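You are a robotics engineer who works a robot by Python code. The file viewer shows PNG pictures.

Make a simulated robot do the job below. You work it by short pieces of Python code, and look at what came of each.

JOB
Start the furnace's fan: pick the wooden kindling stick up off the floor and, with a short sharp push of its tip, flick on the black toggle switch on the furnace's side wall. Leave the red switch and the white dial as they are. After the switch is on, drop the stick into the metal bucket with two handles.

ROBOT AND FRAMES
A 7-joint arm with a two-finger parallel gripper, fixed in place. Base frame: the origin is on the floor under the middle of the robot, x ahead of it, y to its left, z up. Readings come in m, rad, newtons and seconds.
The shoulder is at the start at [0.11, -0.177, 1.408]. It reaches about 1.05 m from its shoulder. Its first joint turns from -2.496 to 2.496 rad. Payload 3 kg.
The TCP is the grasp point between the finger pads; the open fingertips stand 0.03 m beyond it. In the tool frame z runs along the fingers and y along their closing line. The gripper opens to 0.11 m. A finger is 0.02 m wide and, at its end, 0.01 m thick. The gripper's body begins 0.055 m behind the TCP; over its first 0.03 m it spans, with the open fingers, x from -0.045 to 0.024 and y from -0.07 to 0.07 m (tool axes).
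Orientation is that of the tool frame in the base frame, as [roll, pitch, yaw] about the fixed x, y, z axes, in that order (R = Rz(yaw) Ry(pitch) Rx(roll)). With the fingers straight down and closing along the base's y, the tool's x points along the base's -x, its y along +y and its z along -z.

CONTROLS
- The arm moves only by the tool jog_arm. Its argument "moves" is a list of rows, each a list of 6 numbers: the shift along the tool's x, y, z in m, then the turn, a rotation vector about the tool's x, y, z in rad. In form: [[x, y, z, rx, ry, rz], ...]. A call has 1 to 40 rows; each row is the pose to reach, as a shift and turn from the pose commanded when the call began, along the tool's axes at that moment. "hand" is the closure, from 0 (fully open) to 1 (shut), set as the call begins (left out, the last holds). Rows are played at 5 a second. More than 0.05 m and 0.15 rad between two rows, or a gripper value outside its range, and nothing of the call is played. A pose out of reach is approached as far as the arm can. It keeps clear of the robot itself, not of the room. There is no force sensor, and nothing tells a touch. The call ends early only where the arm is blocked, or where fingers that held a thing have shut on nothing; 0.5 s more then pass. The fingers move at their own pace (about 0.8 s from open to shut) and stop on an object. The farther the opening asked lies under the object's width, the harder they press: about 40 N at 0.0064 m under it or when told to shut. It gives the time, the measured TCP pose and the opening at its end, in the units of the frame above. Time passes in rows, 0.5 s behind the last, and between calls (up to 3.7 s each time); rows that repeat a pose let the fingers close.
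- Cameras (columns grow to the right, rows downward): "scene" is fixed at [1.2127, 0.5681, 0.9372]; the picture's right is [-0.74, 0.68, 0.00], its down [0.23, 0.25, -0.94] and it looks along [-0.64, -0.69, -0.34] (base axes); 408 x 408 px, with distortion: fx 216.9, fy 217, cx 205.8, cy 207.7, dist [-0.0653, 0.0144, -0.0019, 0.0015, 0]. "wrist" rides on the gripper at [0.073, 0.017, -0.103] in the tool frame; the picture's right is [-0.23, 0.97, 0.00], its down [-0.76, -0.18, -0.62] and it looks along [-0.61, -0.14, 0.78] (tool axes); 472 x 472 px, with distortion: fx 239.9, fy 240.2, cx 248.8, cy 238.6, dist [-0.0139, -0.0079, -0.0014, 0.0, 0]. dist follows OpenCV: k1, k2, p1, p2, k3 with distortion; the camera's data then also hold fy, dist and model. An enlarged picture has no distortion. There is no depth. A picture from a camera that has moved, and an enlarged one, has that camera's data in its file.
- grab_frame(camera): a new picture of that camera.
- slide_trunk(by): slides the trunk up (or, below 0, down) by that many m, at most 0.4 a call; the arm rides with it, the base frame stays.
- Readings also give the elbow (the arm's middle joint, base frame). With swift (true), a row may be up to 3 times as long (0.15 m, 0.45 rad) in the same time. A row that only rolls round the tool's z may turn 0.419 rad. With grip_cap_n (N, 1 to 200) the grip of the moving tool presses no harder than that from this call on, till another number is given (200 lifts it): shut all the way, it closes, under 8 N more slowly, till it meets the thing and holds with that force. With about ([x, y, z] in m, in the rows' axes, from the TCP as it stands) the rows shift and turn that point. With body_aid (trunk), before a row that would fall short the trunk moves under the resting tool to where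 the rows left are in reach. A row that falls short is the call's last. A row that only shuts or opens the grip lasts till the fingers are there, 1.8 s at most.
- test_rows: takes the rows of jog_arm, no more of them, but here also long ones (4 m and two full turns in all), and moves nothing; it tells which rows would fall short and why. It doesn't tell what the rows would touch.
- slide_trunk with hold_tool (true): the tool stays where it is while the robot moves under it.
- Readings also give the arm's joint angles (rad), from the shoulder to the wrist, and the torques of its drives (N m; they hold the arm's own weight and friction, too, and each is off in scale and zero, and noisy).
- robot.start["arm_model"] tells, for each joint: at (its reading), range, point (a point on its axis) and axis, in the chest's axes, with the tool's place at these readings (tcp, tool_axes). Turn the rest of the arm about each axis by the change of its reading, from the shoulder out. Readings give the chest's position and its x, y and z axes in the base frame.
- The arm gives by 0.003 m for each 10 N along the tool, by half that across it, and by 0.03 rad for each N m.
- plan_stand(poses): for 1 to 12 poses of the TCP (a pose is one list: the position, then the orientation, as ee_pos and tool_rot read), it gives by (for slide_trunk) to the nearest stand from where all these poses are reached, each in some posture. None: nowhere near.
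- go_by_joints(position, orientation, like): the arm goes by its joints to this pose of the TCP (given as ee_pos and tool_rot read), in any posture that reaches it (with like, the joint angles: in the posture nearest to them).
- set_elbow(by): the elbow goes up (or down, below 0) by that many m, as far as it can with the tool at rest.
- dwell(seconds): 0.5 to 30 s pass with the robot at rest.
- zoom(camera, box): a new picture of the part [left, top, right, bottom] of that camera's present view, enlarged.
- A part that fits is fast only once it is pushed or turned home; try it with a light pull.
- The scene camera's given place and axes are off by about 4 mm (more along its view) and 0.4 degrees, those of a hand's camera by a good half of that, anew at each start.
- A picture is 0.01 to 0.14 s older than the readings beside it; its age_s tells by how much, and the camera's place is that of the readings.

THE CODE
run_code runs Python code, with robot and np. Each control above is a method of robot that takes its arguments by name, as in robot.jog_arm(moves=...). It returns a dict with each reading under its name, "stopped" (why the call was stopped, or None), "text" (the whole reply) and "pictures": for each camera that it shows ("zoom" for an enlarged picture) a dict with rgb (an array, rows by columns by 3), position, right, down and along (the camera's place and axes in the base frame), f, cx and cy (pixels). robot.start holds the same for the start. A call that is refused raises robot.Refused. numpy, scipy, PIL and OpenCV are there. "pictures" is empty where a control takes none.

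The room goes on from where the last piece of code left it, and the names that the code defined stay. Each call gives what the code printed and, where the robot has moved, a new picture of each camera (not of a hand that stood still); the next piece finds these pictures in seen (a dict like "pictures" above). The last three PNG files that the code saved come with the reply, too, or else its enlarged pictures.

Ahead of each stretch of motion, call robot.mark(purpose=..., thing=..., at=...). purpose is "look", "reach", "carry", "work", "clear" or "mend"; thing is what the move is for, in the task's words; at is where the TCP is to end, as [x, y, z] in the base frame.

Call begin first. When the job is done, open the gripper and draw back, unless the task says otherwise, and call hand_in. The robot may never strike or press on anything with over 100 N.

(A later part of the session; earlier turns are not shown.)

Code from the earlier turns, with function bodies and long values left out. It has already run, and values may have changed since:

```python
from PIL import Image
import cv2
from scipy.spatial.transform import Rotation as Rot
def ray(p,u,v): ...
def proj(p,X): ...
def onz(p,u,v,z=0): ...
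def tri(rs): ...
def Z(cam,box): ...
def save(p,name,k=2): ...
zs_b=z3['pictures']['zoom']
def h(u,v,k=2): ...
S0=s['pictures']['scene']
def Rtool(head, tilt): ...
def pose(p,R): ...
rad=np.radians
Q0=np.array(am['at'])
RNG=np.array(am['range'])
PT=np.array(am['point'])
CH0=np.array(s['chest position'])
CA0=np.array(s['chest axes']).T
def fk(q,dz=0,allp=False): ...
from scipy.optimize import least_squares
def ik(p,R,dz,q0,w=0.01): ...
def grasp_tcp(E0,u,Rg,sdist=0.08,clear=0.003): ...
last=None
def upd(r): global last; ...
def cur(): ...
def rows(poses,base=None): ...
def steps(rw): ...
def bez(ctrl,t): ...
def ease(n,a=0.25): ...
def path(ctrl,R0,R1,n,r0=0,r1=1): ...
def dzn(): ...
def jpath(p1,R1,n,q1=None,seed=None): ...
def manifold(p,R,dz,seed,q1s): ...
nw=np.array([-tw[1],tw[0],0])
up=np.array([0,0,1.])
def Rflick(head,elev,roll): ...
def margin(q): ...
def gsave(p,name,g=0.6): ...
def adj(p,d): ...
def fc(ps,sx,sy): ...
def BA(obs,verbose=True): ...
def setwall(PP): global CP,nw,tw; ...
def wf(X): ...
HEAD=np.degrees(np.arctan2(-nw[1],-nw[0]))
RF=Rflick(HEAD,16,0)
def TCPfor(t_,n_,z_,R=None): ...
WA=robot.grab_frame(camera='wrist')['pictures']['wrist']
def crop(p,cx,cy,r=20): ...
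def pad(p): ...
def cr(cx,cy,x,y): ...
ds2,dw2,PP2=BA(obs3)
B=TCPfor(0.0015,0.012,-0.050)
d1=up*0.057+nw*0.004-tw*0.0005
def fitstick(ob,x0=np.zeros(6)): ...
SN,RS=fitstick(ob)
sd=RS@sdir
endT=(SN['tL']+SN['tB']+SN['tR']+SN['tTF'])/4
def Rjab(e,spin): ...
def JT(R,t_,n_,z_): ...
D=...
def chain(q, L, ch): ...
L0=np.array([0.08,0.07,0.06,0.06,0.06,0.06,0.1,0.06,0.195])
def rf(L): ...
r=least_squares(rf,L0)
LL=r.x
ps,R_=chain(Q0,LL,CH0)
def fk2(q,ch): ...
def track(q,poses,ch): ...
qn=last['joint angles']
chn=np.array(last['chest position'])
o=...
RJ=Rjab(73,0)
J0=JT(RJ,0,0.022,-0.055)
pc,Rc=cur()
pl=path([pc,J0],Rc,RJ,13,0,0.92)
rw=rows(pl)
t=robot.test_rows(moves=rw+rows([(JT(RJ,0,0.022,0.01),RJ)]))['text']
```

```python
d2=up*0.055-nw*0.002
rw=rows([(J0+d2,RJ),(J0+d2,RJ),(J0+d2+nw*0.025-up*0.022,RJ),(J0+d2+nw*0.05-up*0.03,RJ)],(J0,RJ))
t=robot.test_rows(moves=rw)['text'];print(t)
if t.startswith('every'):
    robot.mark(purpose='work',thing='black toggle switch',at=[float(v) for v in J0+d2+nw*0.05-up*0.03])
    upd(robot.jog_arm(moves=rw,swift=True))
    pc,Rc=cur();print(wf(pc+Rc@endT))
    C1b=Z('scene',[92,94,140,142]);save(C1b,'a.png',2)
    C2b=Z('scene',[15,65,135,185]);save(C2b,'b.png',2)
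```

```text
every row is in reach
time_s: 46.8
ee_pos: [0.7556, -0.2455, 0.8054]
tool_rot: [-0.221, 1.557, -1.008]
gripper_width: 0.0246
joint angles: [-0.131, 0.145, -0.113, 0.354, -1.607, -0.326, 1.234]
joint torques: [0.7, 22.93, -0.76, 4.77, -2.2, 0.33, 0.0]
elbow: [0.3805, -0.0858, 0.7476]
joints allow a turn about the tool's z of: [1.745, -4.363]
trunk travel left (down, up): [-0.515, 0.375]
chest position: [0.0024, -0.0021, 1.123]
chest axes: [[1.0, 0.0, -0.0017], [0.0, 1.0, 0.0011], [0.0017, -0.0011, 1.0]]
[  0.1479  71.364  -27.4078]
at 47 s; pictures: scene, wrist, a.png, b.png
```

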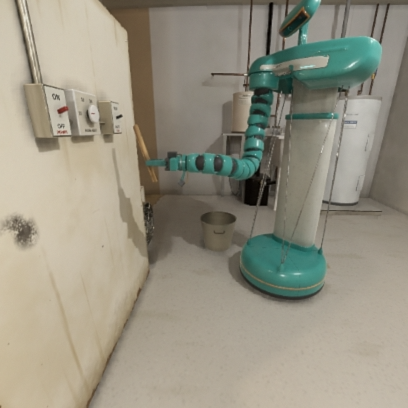

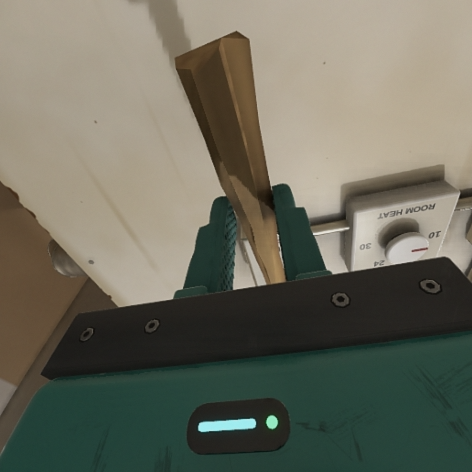

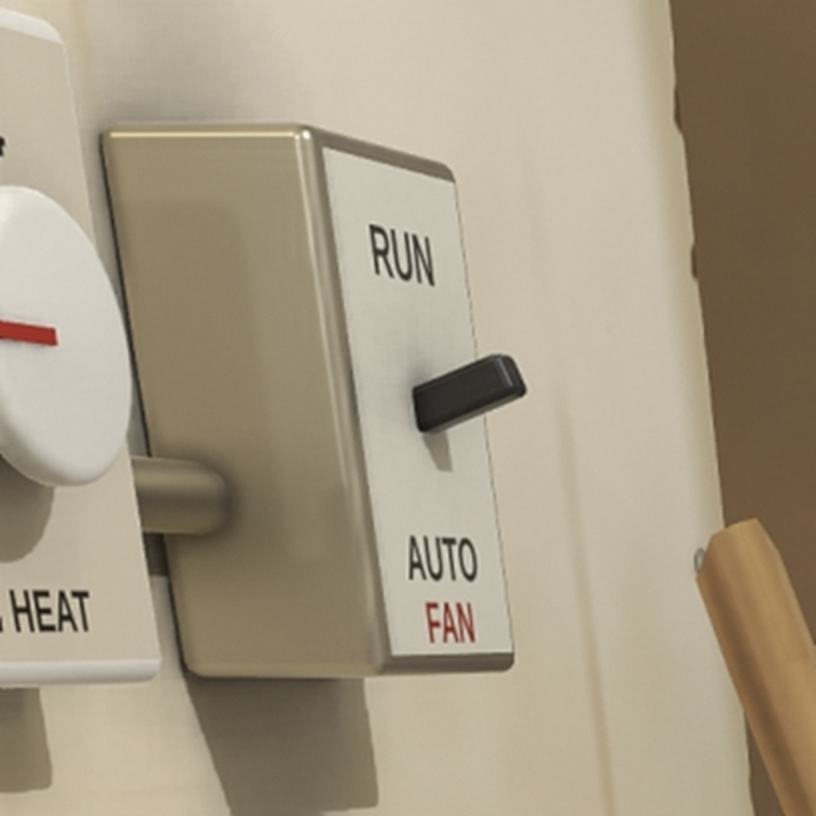

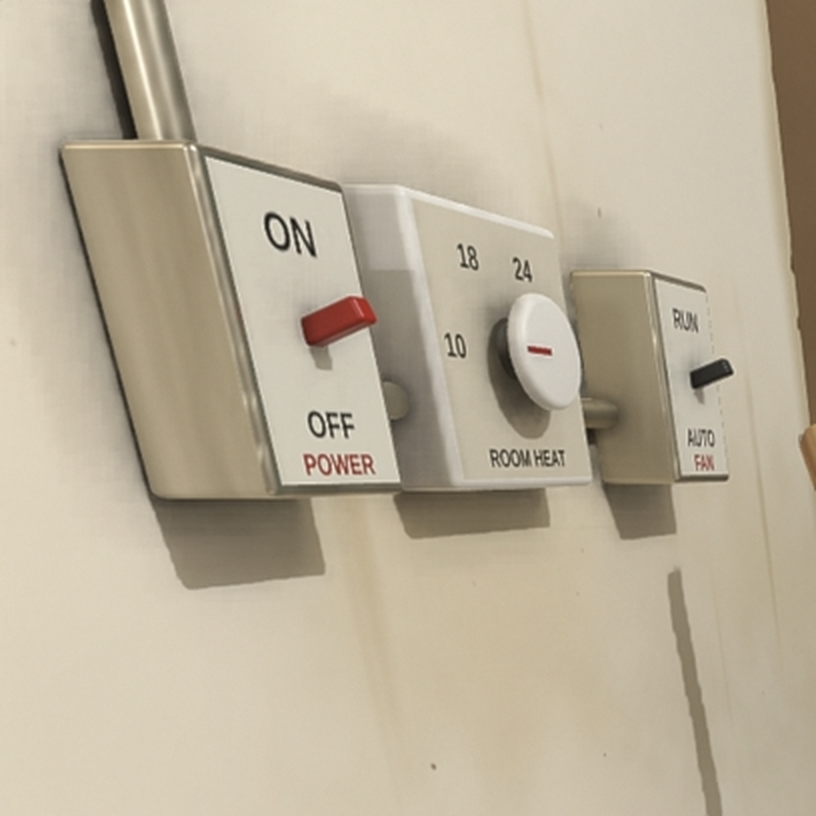

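```python
qb=adj(zs_b,ds2)
rim=[(113,146),(298,147),(205,109),(205,184),(140,171),(270,173),(140,119),(272,121)];bas=[(203,311),(170,307),(235,306),(146,296),(259,294)]
def rb(x):
    cx,cy,H,r1,r0=x
    return [np.linalg.norm(onz(qb,*uv,H)[:2]-[cx,cy])-r1 for uv in rim]+[np.linalg.norm(onz(qb,*uv,0)[:2]-[cx,cy])-r0 for uv in bas+[(137,280),(268,280)]]
r=least_squares(rb,[0.02,-0.58,0.24,0.15,0.11]);BK=r.x;print(BK,np.round(r.fun,3))
qn=np.array(last['joint angles']);chn=np.array(last['chest position']);SH=np.array([0.109,-0.177])
midT=(endT+(SN['k1']+SN['k3']+SN['k4']+SN['kBL'])/4)/2
def polar(p): d=p[:2]-SH;return np.array([np.hypot(*d),np.arctan2(d[1],d[0]),p[2]])
def cart(c): return np.array([SH[0]+c[0]*np.cos(c[1]),SH[1]+c[0]*np.sin(c[1]),c[2]])
bodypts=[endT,SN['k1'],np.array([0,0,0.03]),np.array([-0.045,0.07,-0.055]),np.array([-0.045,-0.07,-0.055]),np.array([0.09,0.017,-0.1])]
def swing(headD,tiltD,zmid,n=24):
    RD=Rtool(rad(headD),rad(tiltD));pD=np.array([BK[0],BK[1],zmid])-RD@midT
    c0,c1=polar(pc),polar(pD);t0=np.arctan2(sd[2],-sd[0])+rad(73)
    corr=Rot.from_matrix(Rc@Rtool(rad(HEAD),t0).T).as_rotvec()
    out=[]
    for e in ease(n,0.2):
        c=bez([c0,[0.50,c0[1]-0.05,c0[2]-0.09],[0.42,c0[1]-0.75,c1[2]+0.08],c1],e)
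        er=1-(1-e)**1.3
        hh=rad(HEAD)+(rad(headD)-rad(HEAD))*e**2.2
        out.append((cart(c),Rot.from_rotvec(corr*(1-e)).as_matrix()@Rtool(hh,t0+(rad(tiltD)-t0)*er)))
    return out
for hD,tD,zm in [(-102,-15,0.40),(-102,-10,0.38),(-115,-15,0.40),(-125,-15,0.4)]:
    pl=swing(hD,tD,zm);o=track(qn,pl,chn)
    print(hD,tD,pl[-1][0],steps(rows(pl)),robot.test_rows(moves=rows(pl))['text'],o[-1][0].round(2),'maxdq',np.abs(np.diff([x[0] for x in o],axis=0)).max(0).round(2))
    print('  n clear',[int(min(wf(p+R@b)[1] for b in bodypts)) for p,R in pl])
```

```text
[ 0.025  -0.5754  0.2451  0.1523  0.1113] [-0.004 -0.002  0.003  0.005 -0.    -0.002 -0.003  0.003 -0.     0.002
 -0.003  0.003 -0.002 -0.001  0.001]
-102 -15 [ 0.0307 -0.552   0.4448] (np.float64(0.05253435143674023), np.float64(0.11141423507499515)) every row is in reach [ 1.96  0.09 -0.15  0.35 -0.33 -0.65 -0.14] maxdq [0.14 0.02 0.06 0.03 0.08 0.04 0.17]
  n clear [70, 68, 64, 57, 49, 40, 31, 24, 18, 15, 15, 20, 29, 43, 62, 87, 118, 155, 197, 244, 287, 317, 338, 345]
-102 -10 [ 0.0315 -0.5482  0.4226] (np.float64(0.052669502082660524), np.float64(0.10738881036223977)) every row is in reach [ 1.93  0.07 -0.13  0.36 -0.27 -0.61 -0.12] maxdq [0.14 0.02 0.06 0.03 0.09 0.03 0.16]
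  n clear [70, 69, 65, 59, 51, 42, 34, 26, 20, 17, 17, 21, 29, 42, 61, 86, 116, 152, 194, 241, 288, 322, 342, 349]
-115 -15 [ 0.0359 -0.5539  0.4448] (np.float64(0.052050064081719784), np.float64(0.12614791323476576)) every row is in reach [ 2.03  0.09 -0.19  0.35 -0.35 -0.65  0.04] maxdq [0.15 0.02 0.06 0.03 0.08 0.03 0.16]
  n clear [70, 68, 64, 57, 49, 40, 31, 24, 18, 16, 17, 22, 32, 47, 67, 94, 127, 165, 210, 250, 284, 315, 337, 345]
-125 -15 [ 0.0394 -0.5561  0.4448] (np.float64(0.05173997001013991), np.float64(0.13984521626175764)) every row is in reach [ 2.08  0.09 -0.21  0.35 -0.36 -0.64  0.18] maxdq [0.15 0.02 0.06 0.03 0.07 0.03 0.16]
  n clear [70, 68, 64, 57, 49, 40, 31, 24, 19, 17, 18, 23, 34, 50, 72, 100, 134, 174, 215, 248, 284, 317, 339, 347]
at 50 s; pictures: scene, wrist
```

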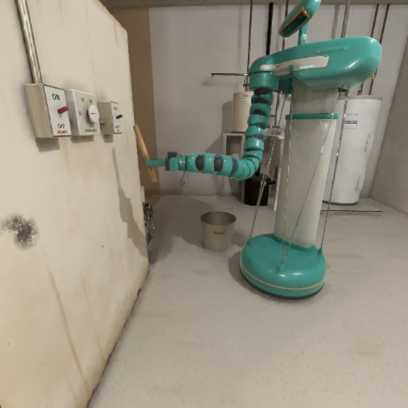

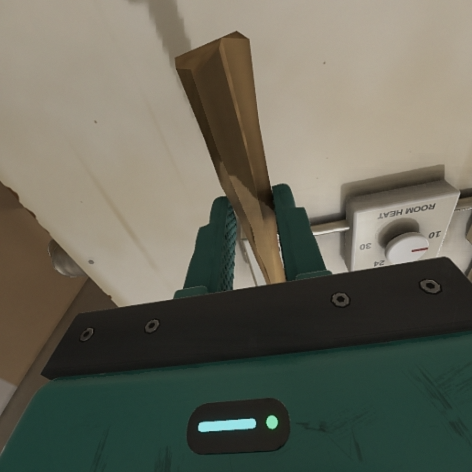

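```python
Xf,e_=tri([ray(adj(WA,dw2),65,118),ray(adj(S0,ds2),148,222)]);print('fan',Xf,e_,wf(Xf))
def swing(headD,tiltD,zmid,n=27,r1=0.42,r2=0.40,pw=1.0):
    RD=Rtool(rad(headD),rad(tiltD));pD=np.array([BK[0],BK[1],zmid])-RD@midT
    c0,c1=polar(pc),polar(pD);t0=np.arctan2(sd[2],-sd[0])+rad(73)
    corr=Rot.from_matrix(Rc@Rtool(rad(HEAD),t0).T).as_rotvec()
    out=[]
    for e in ease(n,0.22):
        c=bez([c0,[r1,c0[1]-0.03,c0[2]-0.14],[r2,c0[1]-0.75,c1[2]+0.06],c1],e)
        er=1-(1-e)**pw
        hh=rad(HEAD)+(rad(headD)-rad(HEAD))*e**2.0
        out.append((cart(c),Rot.from_rotvec(corr*(1-e)).as_matrix()@Rtool(hh,t0+(rad(tiltD)-t0)*er)))
    return out
for kw in [dict(r1=0.42,r2=0.40,pw=1.0),dict(r1=0.42,r2=0.40,pw=1.2),dict(r1=0.40,r2=0.36,pw=1.3)]:
    pl=swing(-105,-12,0.40,**kw);o=track(qn,pl,chn)
    print(kw,pl[-1][0],steps(rows(pl)),robot.test_rows(moves=rows(pl))['text'],o[-1][0].round(2),'maxdq',np.abs(np.diff([x[0] for x in o],axis=0)).max(0).round(2))
    print('  n clear',[int(min(wf(p+R@b)[1] for b in bodypts)) for p,R in pl])
```

```text
fan [ 0.538  -0.7979  0.2896] [np.float64(0.0006498989079953216), np.float64(0.0006498989079952733)] [-545.4514  -96.2002 -689.7867]
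{'r1': 0.42, 'r2': 0.4, 'pw': 1.0} [ 0.0326 -0.5501  0.4435] (np.float64(0.0449106083559125), np.float64(0.11042437732178698)) every row is in reach [ 1.89  0.08 -0.1   0.38 -0.2  -0.65 -0.05] maxdq [0.14 0.02 0.04 0.02 0.1  0.03 0.11]
  n clear [72, 76, 80, 83, 85, 84, 81, 77, 73, 69, 65, 63, 63, 65, 70, 79, 93, 111, 133, 162, 195, 234, 274, 306, 328, 342, 347]
{'r1': 0.42, 'r2': 0.4, 'pw': 1.2} [ 0.0326 -0.5501  0.4435] (np.float64(0.0449106083559125), np.float64(0.10103403297858758)) every row is in reach [ 1.93  0.07 -0.13  0.37 -0.28 -0.65 -0.08] maxdq [0.14 0.02 0.05 0.03 0.08 0.03 0.12]
  n clear [72, 75, 77, 79, 80, 78, 74, 70, 66, 62, 59, 58, 59, 62, 69, 80, 95, 114, 137, 166, 200, 238, 277, 305, 327, 342, 347]
{'r1': 0.4, 'r2': 0.36, 'pw': 1.3} [ 0.0326 -0.5501  0.4435] (np.float64(0.04331182707779951), np.float64(0.09803264762890992)) every row is in reach [ 1.96  0.07 -0.16  0.37 -0.33 -0.64 -0.11] maxdq [0.14 0.02 0.05 0.03 0.08 0.03 0.13]
  n clear [72, 75, 79, 82, 83, 83, 81, 79, 77, 76, 75, 76, 79, 85, 93, 104, 118, 136, 158, 184, 215, 249, 285, 308, 328, 342, 347]
at 53 s; pictures: scene, wrist
```

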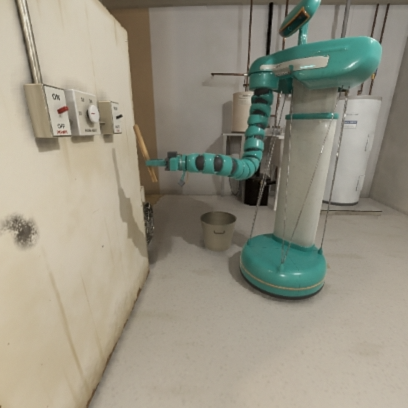

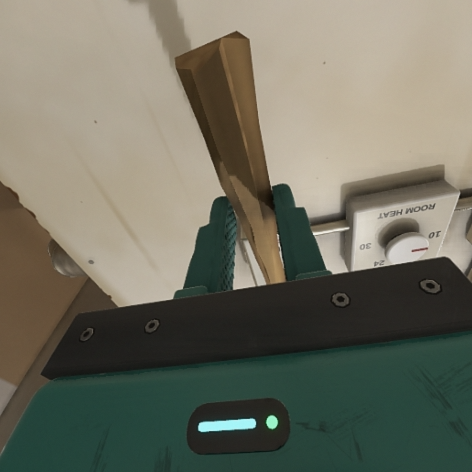

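```python
pl=swing(-105,-12,0.39,r1=0.40,r2=0.36,pw=1.3);rw=rows(pl);pD,RD=pl[-1]
t=robot.test_rows(moves=rw)['text'];print(t)
if t.startswith('every'):
    robot.mark(purpose='carry',thing='wooden kindling stick',at=[float(v) for v in pD-up*0.19])
    upd(robot.jog_arm(moves=rw))
    K1=Z('scene',[170,160,270,260]);save(K1,'a.png')
    WK=robot.grab_frame(camera='wrist')['pictures']['wrist'];save(WK,'b.png')
    pc,Rc=cur();print(pc+Rc@endT,pc+Rc@SN['k1'])
    print(robot.test_rows(moves=rows([(pc-up*d,Rc) for d in (0.04,0.08,0.12,0.15,0.17,0.19)]))['text'])
```

```text
every row is in reach
time_s: 61.4
ee_pos: [0.0316, -0.5508, 0.4294]
tool_rot: [3.141, -0.209, 1.307]
gripper_width: 0.0246
joint angles: [1.929, 0.075, -0.12, 0.361, -0.25, -0.627, -0.068]
joint torques: [0.32, 15.53, -3.65, 3.89, 0.02, -0.23, 0.09]
elbow: [0.0908, -0.3939, 0.7008]
joints allow a turn about the tool's z of: [3.142, -3.316]
trunk travel left (down, up): [-0.515, 0.375]
chest position: [0.0001, -0.003, 1.1234]
chest axes: [[1.0, 0.0, 0.0], [0.0, 1.0, 0.0025], [0.0, -0.0025, 1.0]]
[-0.0005 -0.6742  0.3285] [ 0.054  -0.4812  0.4521]
would fall short: row 4, 5, 6 (row 4: the arm is stretched; short by 0.021 m and 0.0 rad; the last pose is in reach with the trunk moved by -0.1 m; with body_aid the robot looks for a place from which the rows are in reach)
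at 62 s; pictures: scene, wrist, a.png, b.png
```

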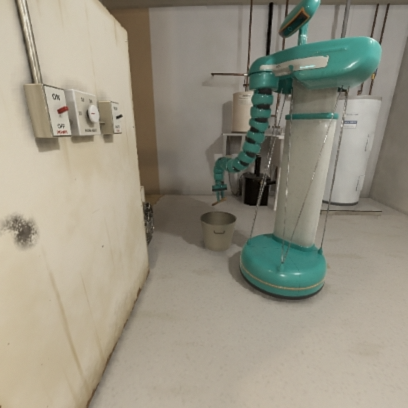

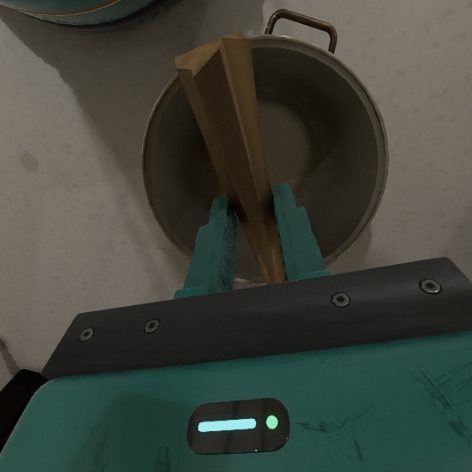

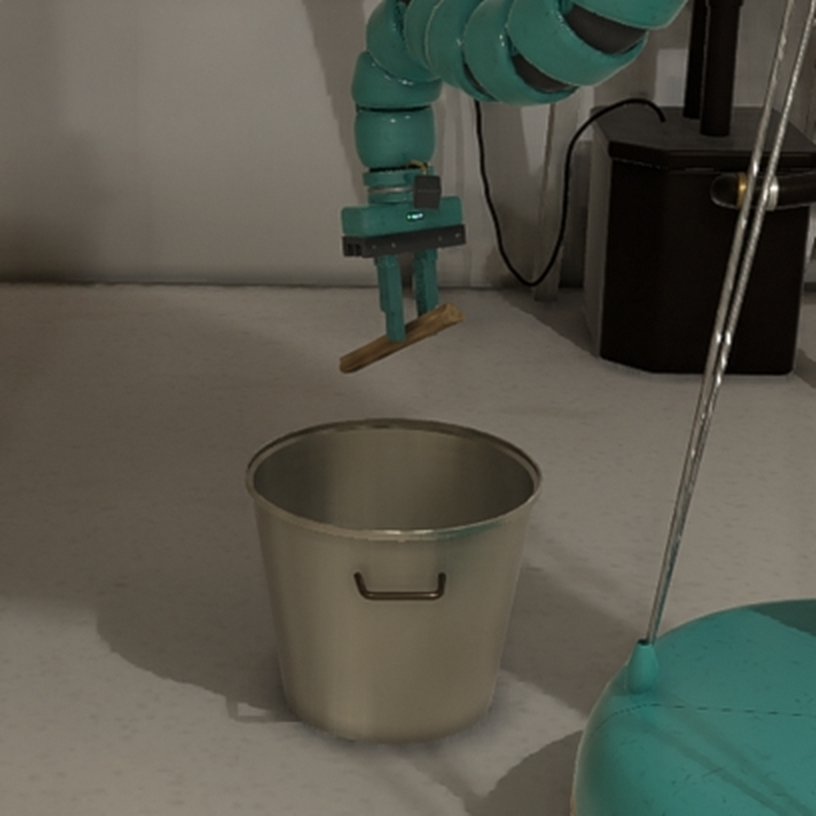

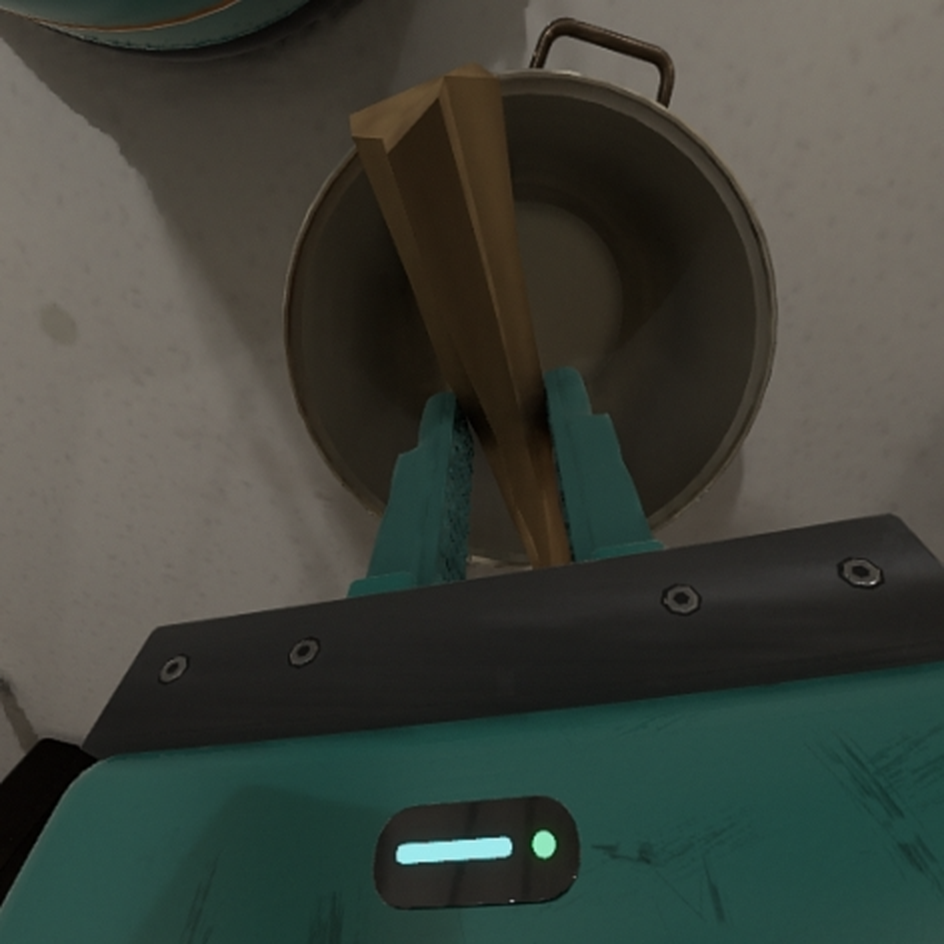

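```python
qk=adj(WK,dw2);qs=adj(K1,ds2)
rimW=[(283,325),(777,318),(540,69),(690,132),(340,168),(320,462),(720,482),(500,566),(755,215)]
rimS=[(246,476),(543,478),(394,419),(395,541),(290,521),(500,522)]
def rb2(x):
    return [np.linalg.norm(onz(qk,*h(*uv),x[2])[:2]-x[:2])-x[3] for uv in rimW]+[0.5*(np.linalg.norm(onz(qs,*h(*uv),x[2])[:2]-x[:2])-x[3]) for uv in rimS]
r=least_squares(rb2,BK[:4]);BK2=r.x;print(BK2,np.round(r.fun,3))
rr=[np.linalg.norm((pc+Rc@b)[:2]-BK2[:2]) for b in bodypts];print(np.round(rr,3),[round((pc+Rc@b)[2],3) for b in bodypts])
if max(rr[:2])<0.112:
    robot.mark(purpose='carry',thing='wooden kindling stick',at=[float(v) for v in pc-up*0.19])
    upd(robot.slide_trunk(by=-0.19))
    K2=Z('scene',[180,180,260,260]);save(K2,'a.png')
```

```text
[ 0.0249 -0.5745  0.2447  0.152 ] [-0.    -0.     0.001 -0.001 -0.001  0.002  0.002 -0.004 -0.    -0.001
 -0.001  0.004  0.003  0.001 -0.001]
[0.103 0.098 0.031 0.077 0.076 0.094] [np.float64(0.328), np.float64(0.452), np.float64(0.4), np.float64(0.474), np.float64(0.474), np.float64(0.546)]
time_s: 65.3
ee_pos: [0.0321, -0.5507, 0.2403]
tool_rot: [3.141, -0.209, 1.307]
gripper_width: 0.0246
joint angles: [1.943, 0.075, -0.131, 0.361, -0.272, -0.627, -0.079]
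joint torques: [0.2, 18.28, -4.0, 4.17, 0.07, -0.13, 0.16]
elbow: [0.0923, -0.395, 0.5132]
trunk travel left (down, up): [-0.325, 0.565]
chest position: [-0.0, -0.0034, 0.9344]
chest axes: [[1.0, 0.0, 0.0001], [0.0, 1.0, 0.0025], [-0.0001, -0.0025, 1.0]]
at 65 s; pictures: scene, wrist, a.png
```

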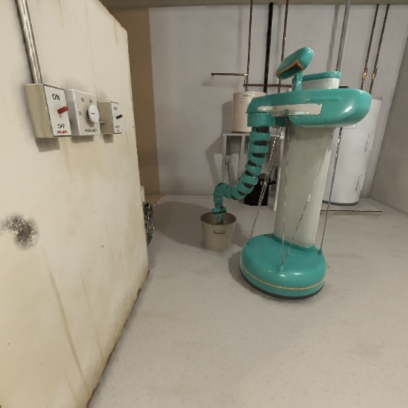

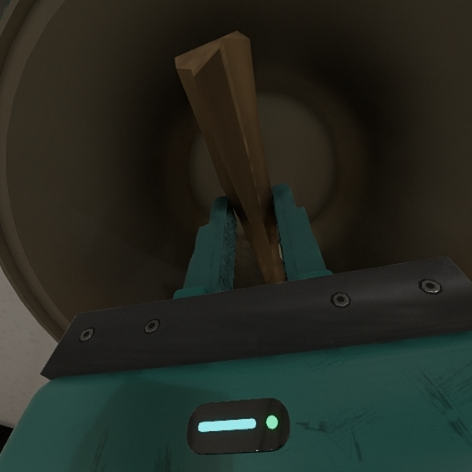

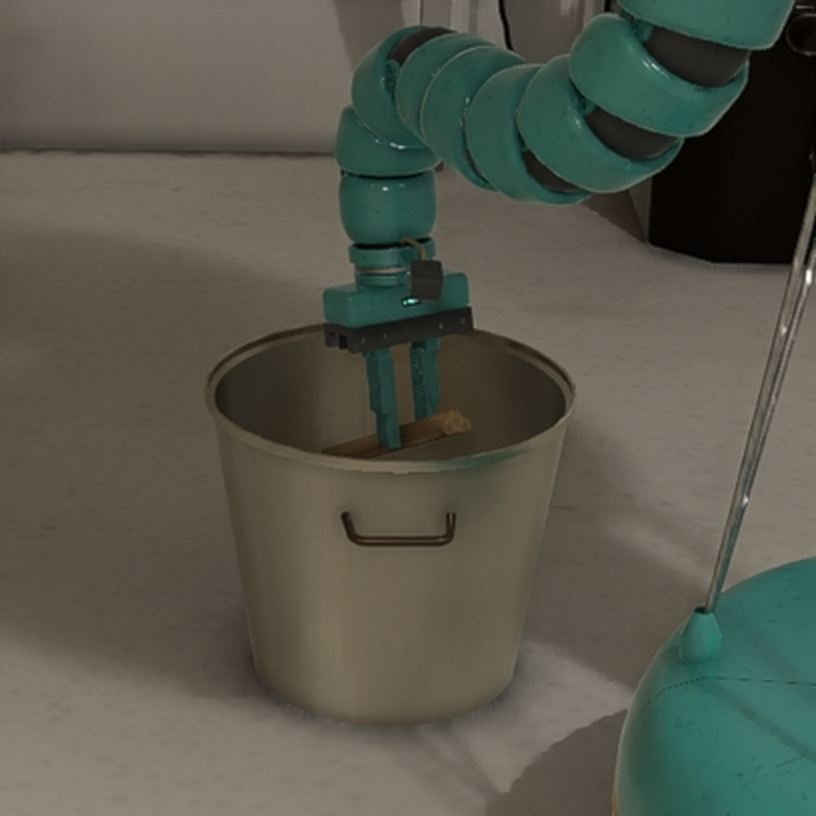

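```python
pc,Rc=cur()
robot.mark(purpose='clear',thing='wooden kindling stick',at=[float(v) for v in pc+up*0.22])
upd(robot.jog_arm(moves=[[0,0,0,0,0,0]],hand=0.0))
upd(robot.slide_trunk(by=0.22))
gsave(Z('wrist',[130,10,410,290]),'a.png',0.6)
save(Z('scene',[15,65,135,185]),'b.png')
e=Z('scene',[178,190,258,270]);Image.fromarray(np.hstack([zs_b['rgb'],e['rgb']])).save('c.png')
```

```text
time_s: 66.5
ee_pos: [0.0339, -0.5505, 0.24]
tool_rot: [-3.141, -0.212, 1.31]
gripper_width: 0.11
joint angles: [1.941, 0.077, -0.131, 0.358, -0.272, -0.625, -0.075]
joint torques: [0.06, 16.96, -3.79, 3.73, 0.03, -0.18, 0.08]
elbow: [0.0956, -0.3942, 0.5126]
joints allow a turn about the tool's z of: [3.142, -3.316]
trunk travel left (down, up): [-0.325, 0.565]
chest position: [-0.0, -0.0034, 0.9343]
chest axes: [[1.0, 0.0, 0.0], [0.0, 1.0, 0.0025], [0.0, -0.0025, 1.0]]
time_s: 69.8
ee_pos: [0.0335, -0.5514, 0.4589]
tool_rot: [-3.141, -0.212, 1.308]
gripper_width: 0.11
joint angles: [1.937, 0.077, -0.126, 0.36, -0.262, -0.627, -0.072]
joint torques: [-0.36, 16.93, -3.69, 3.34, 0.07, -0.02, 0.03]
elbow: [0.0906, -0.3984, 0.7305]
trunk travel left (down, up): [-0.545, 0.345]
chest position: [-0.0002, -0.0034, 1.1539]
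chest axes: [[1.0, 0.0, 0.0], [0.0, 1.0, 0.0025], [0.0, -0.0025, 1.0]]
at 71 s; pictures: scene, wrist, a.png, b.png, c.png
```

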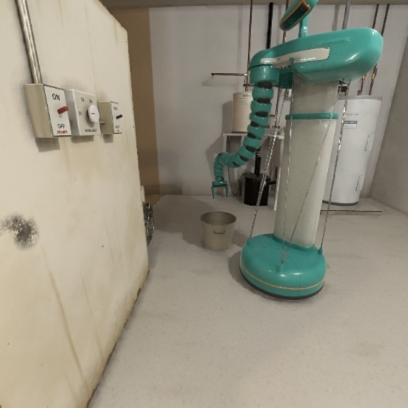

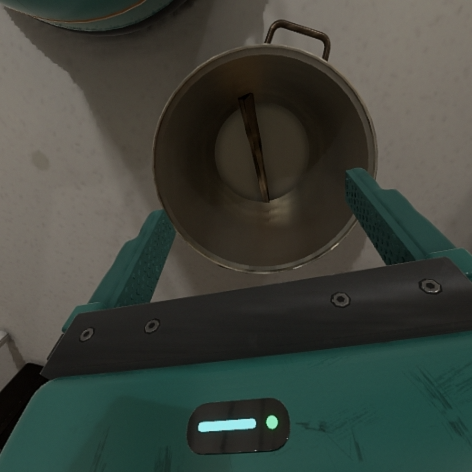

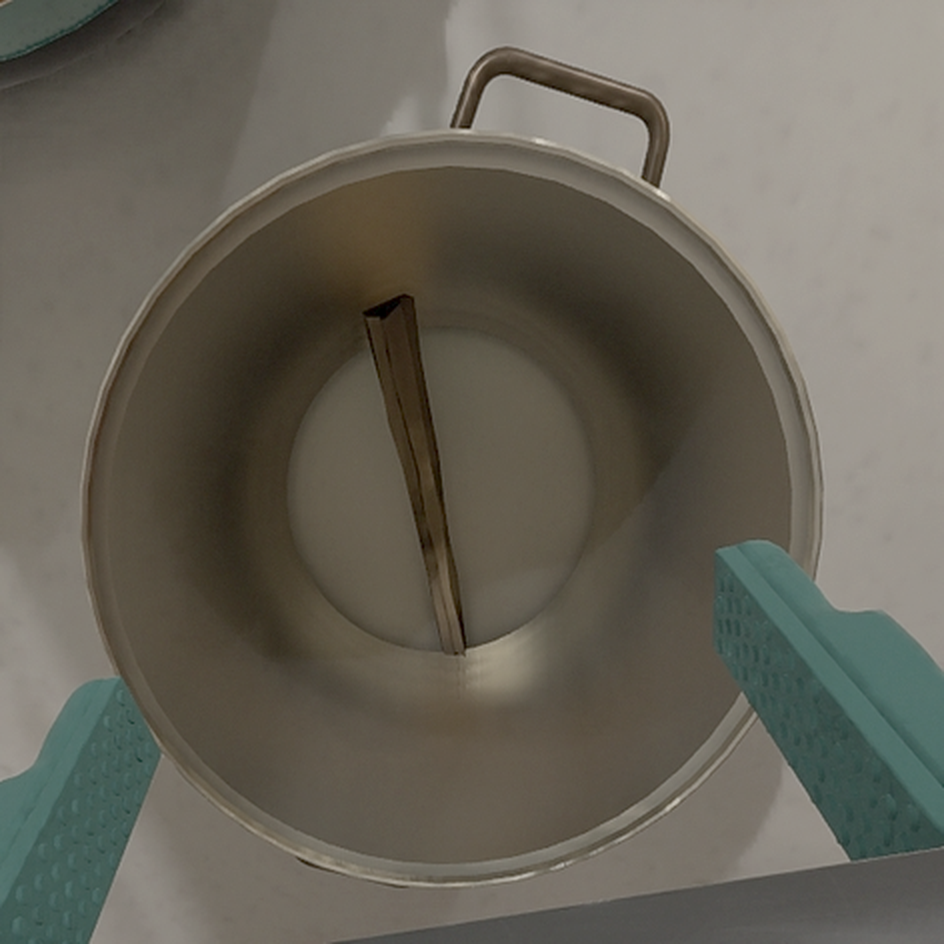

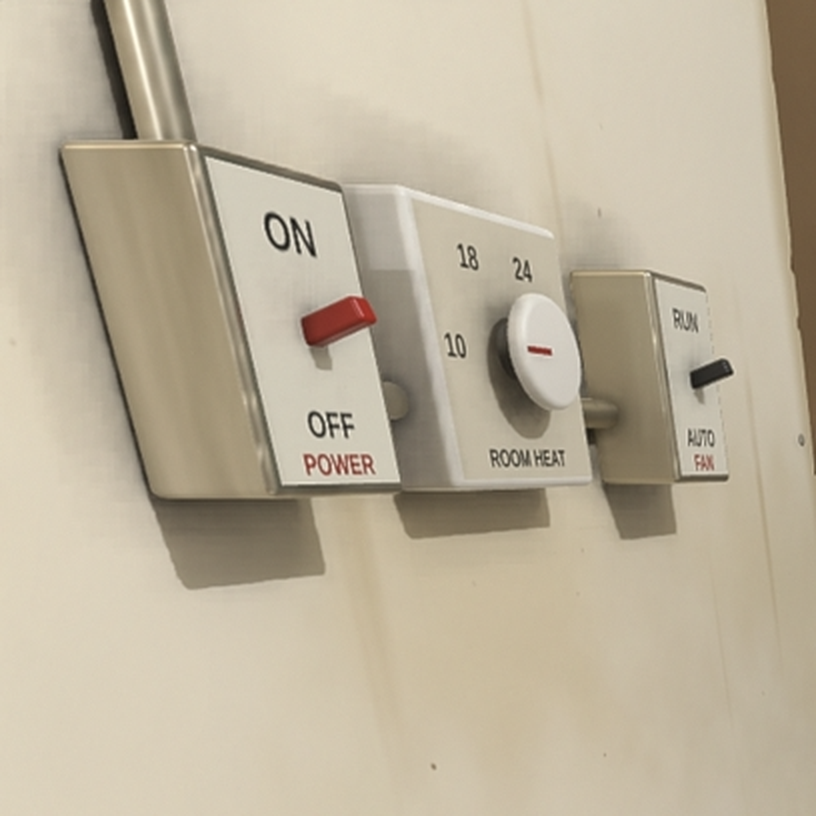

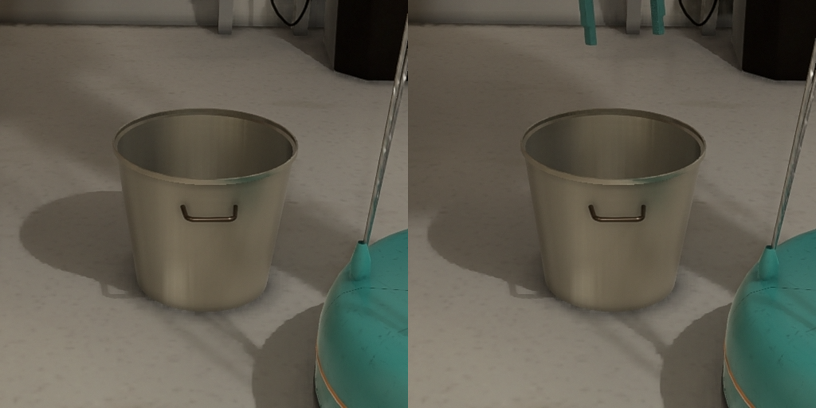

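Request:
hand_in()

```text
Handed in.
```

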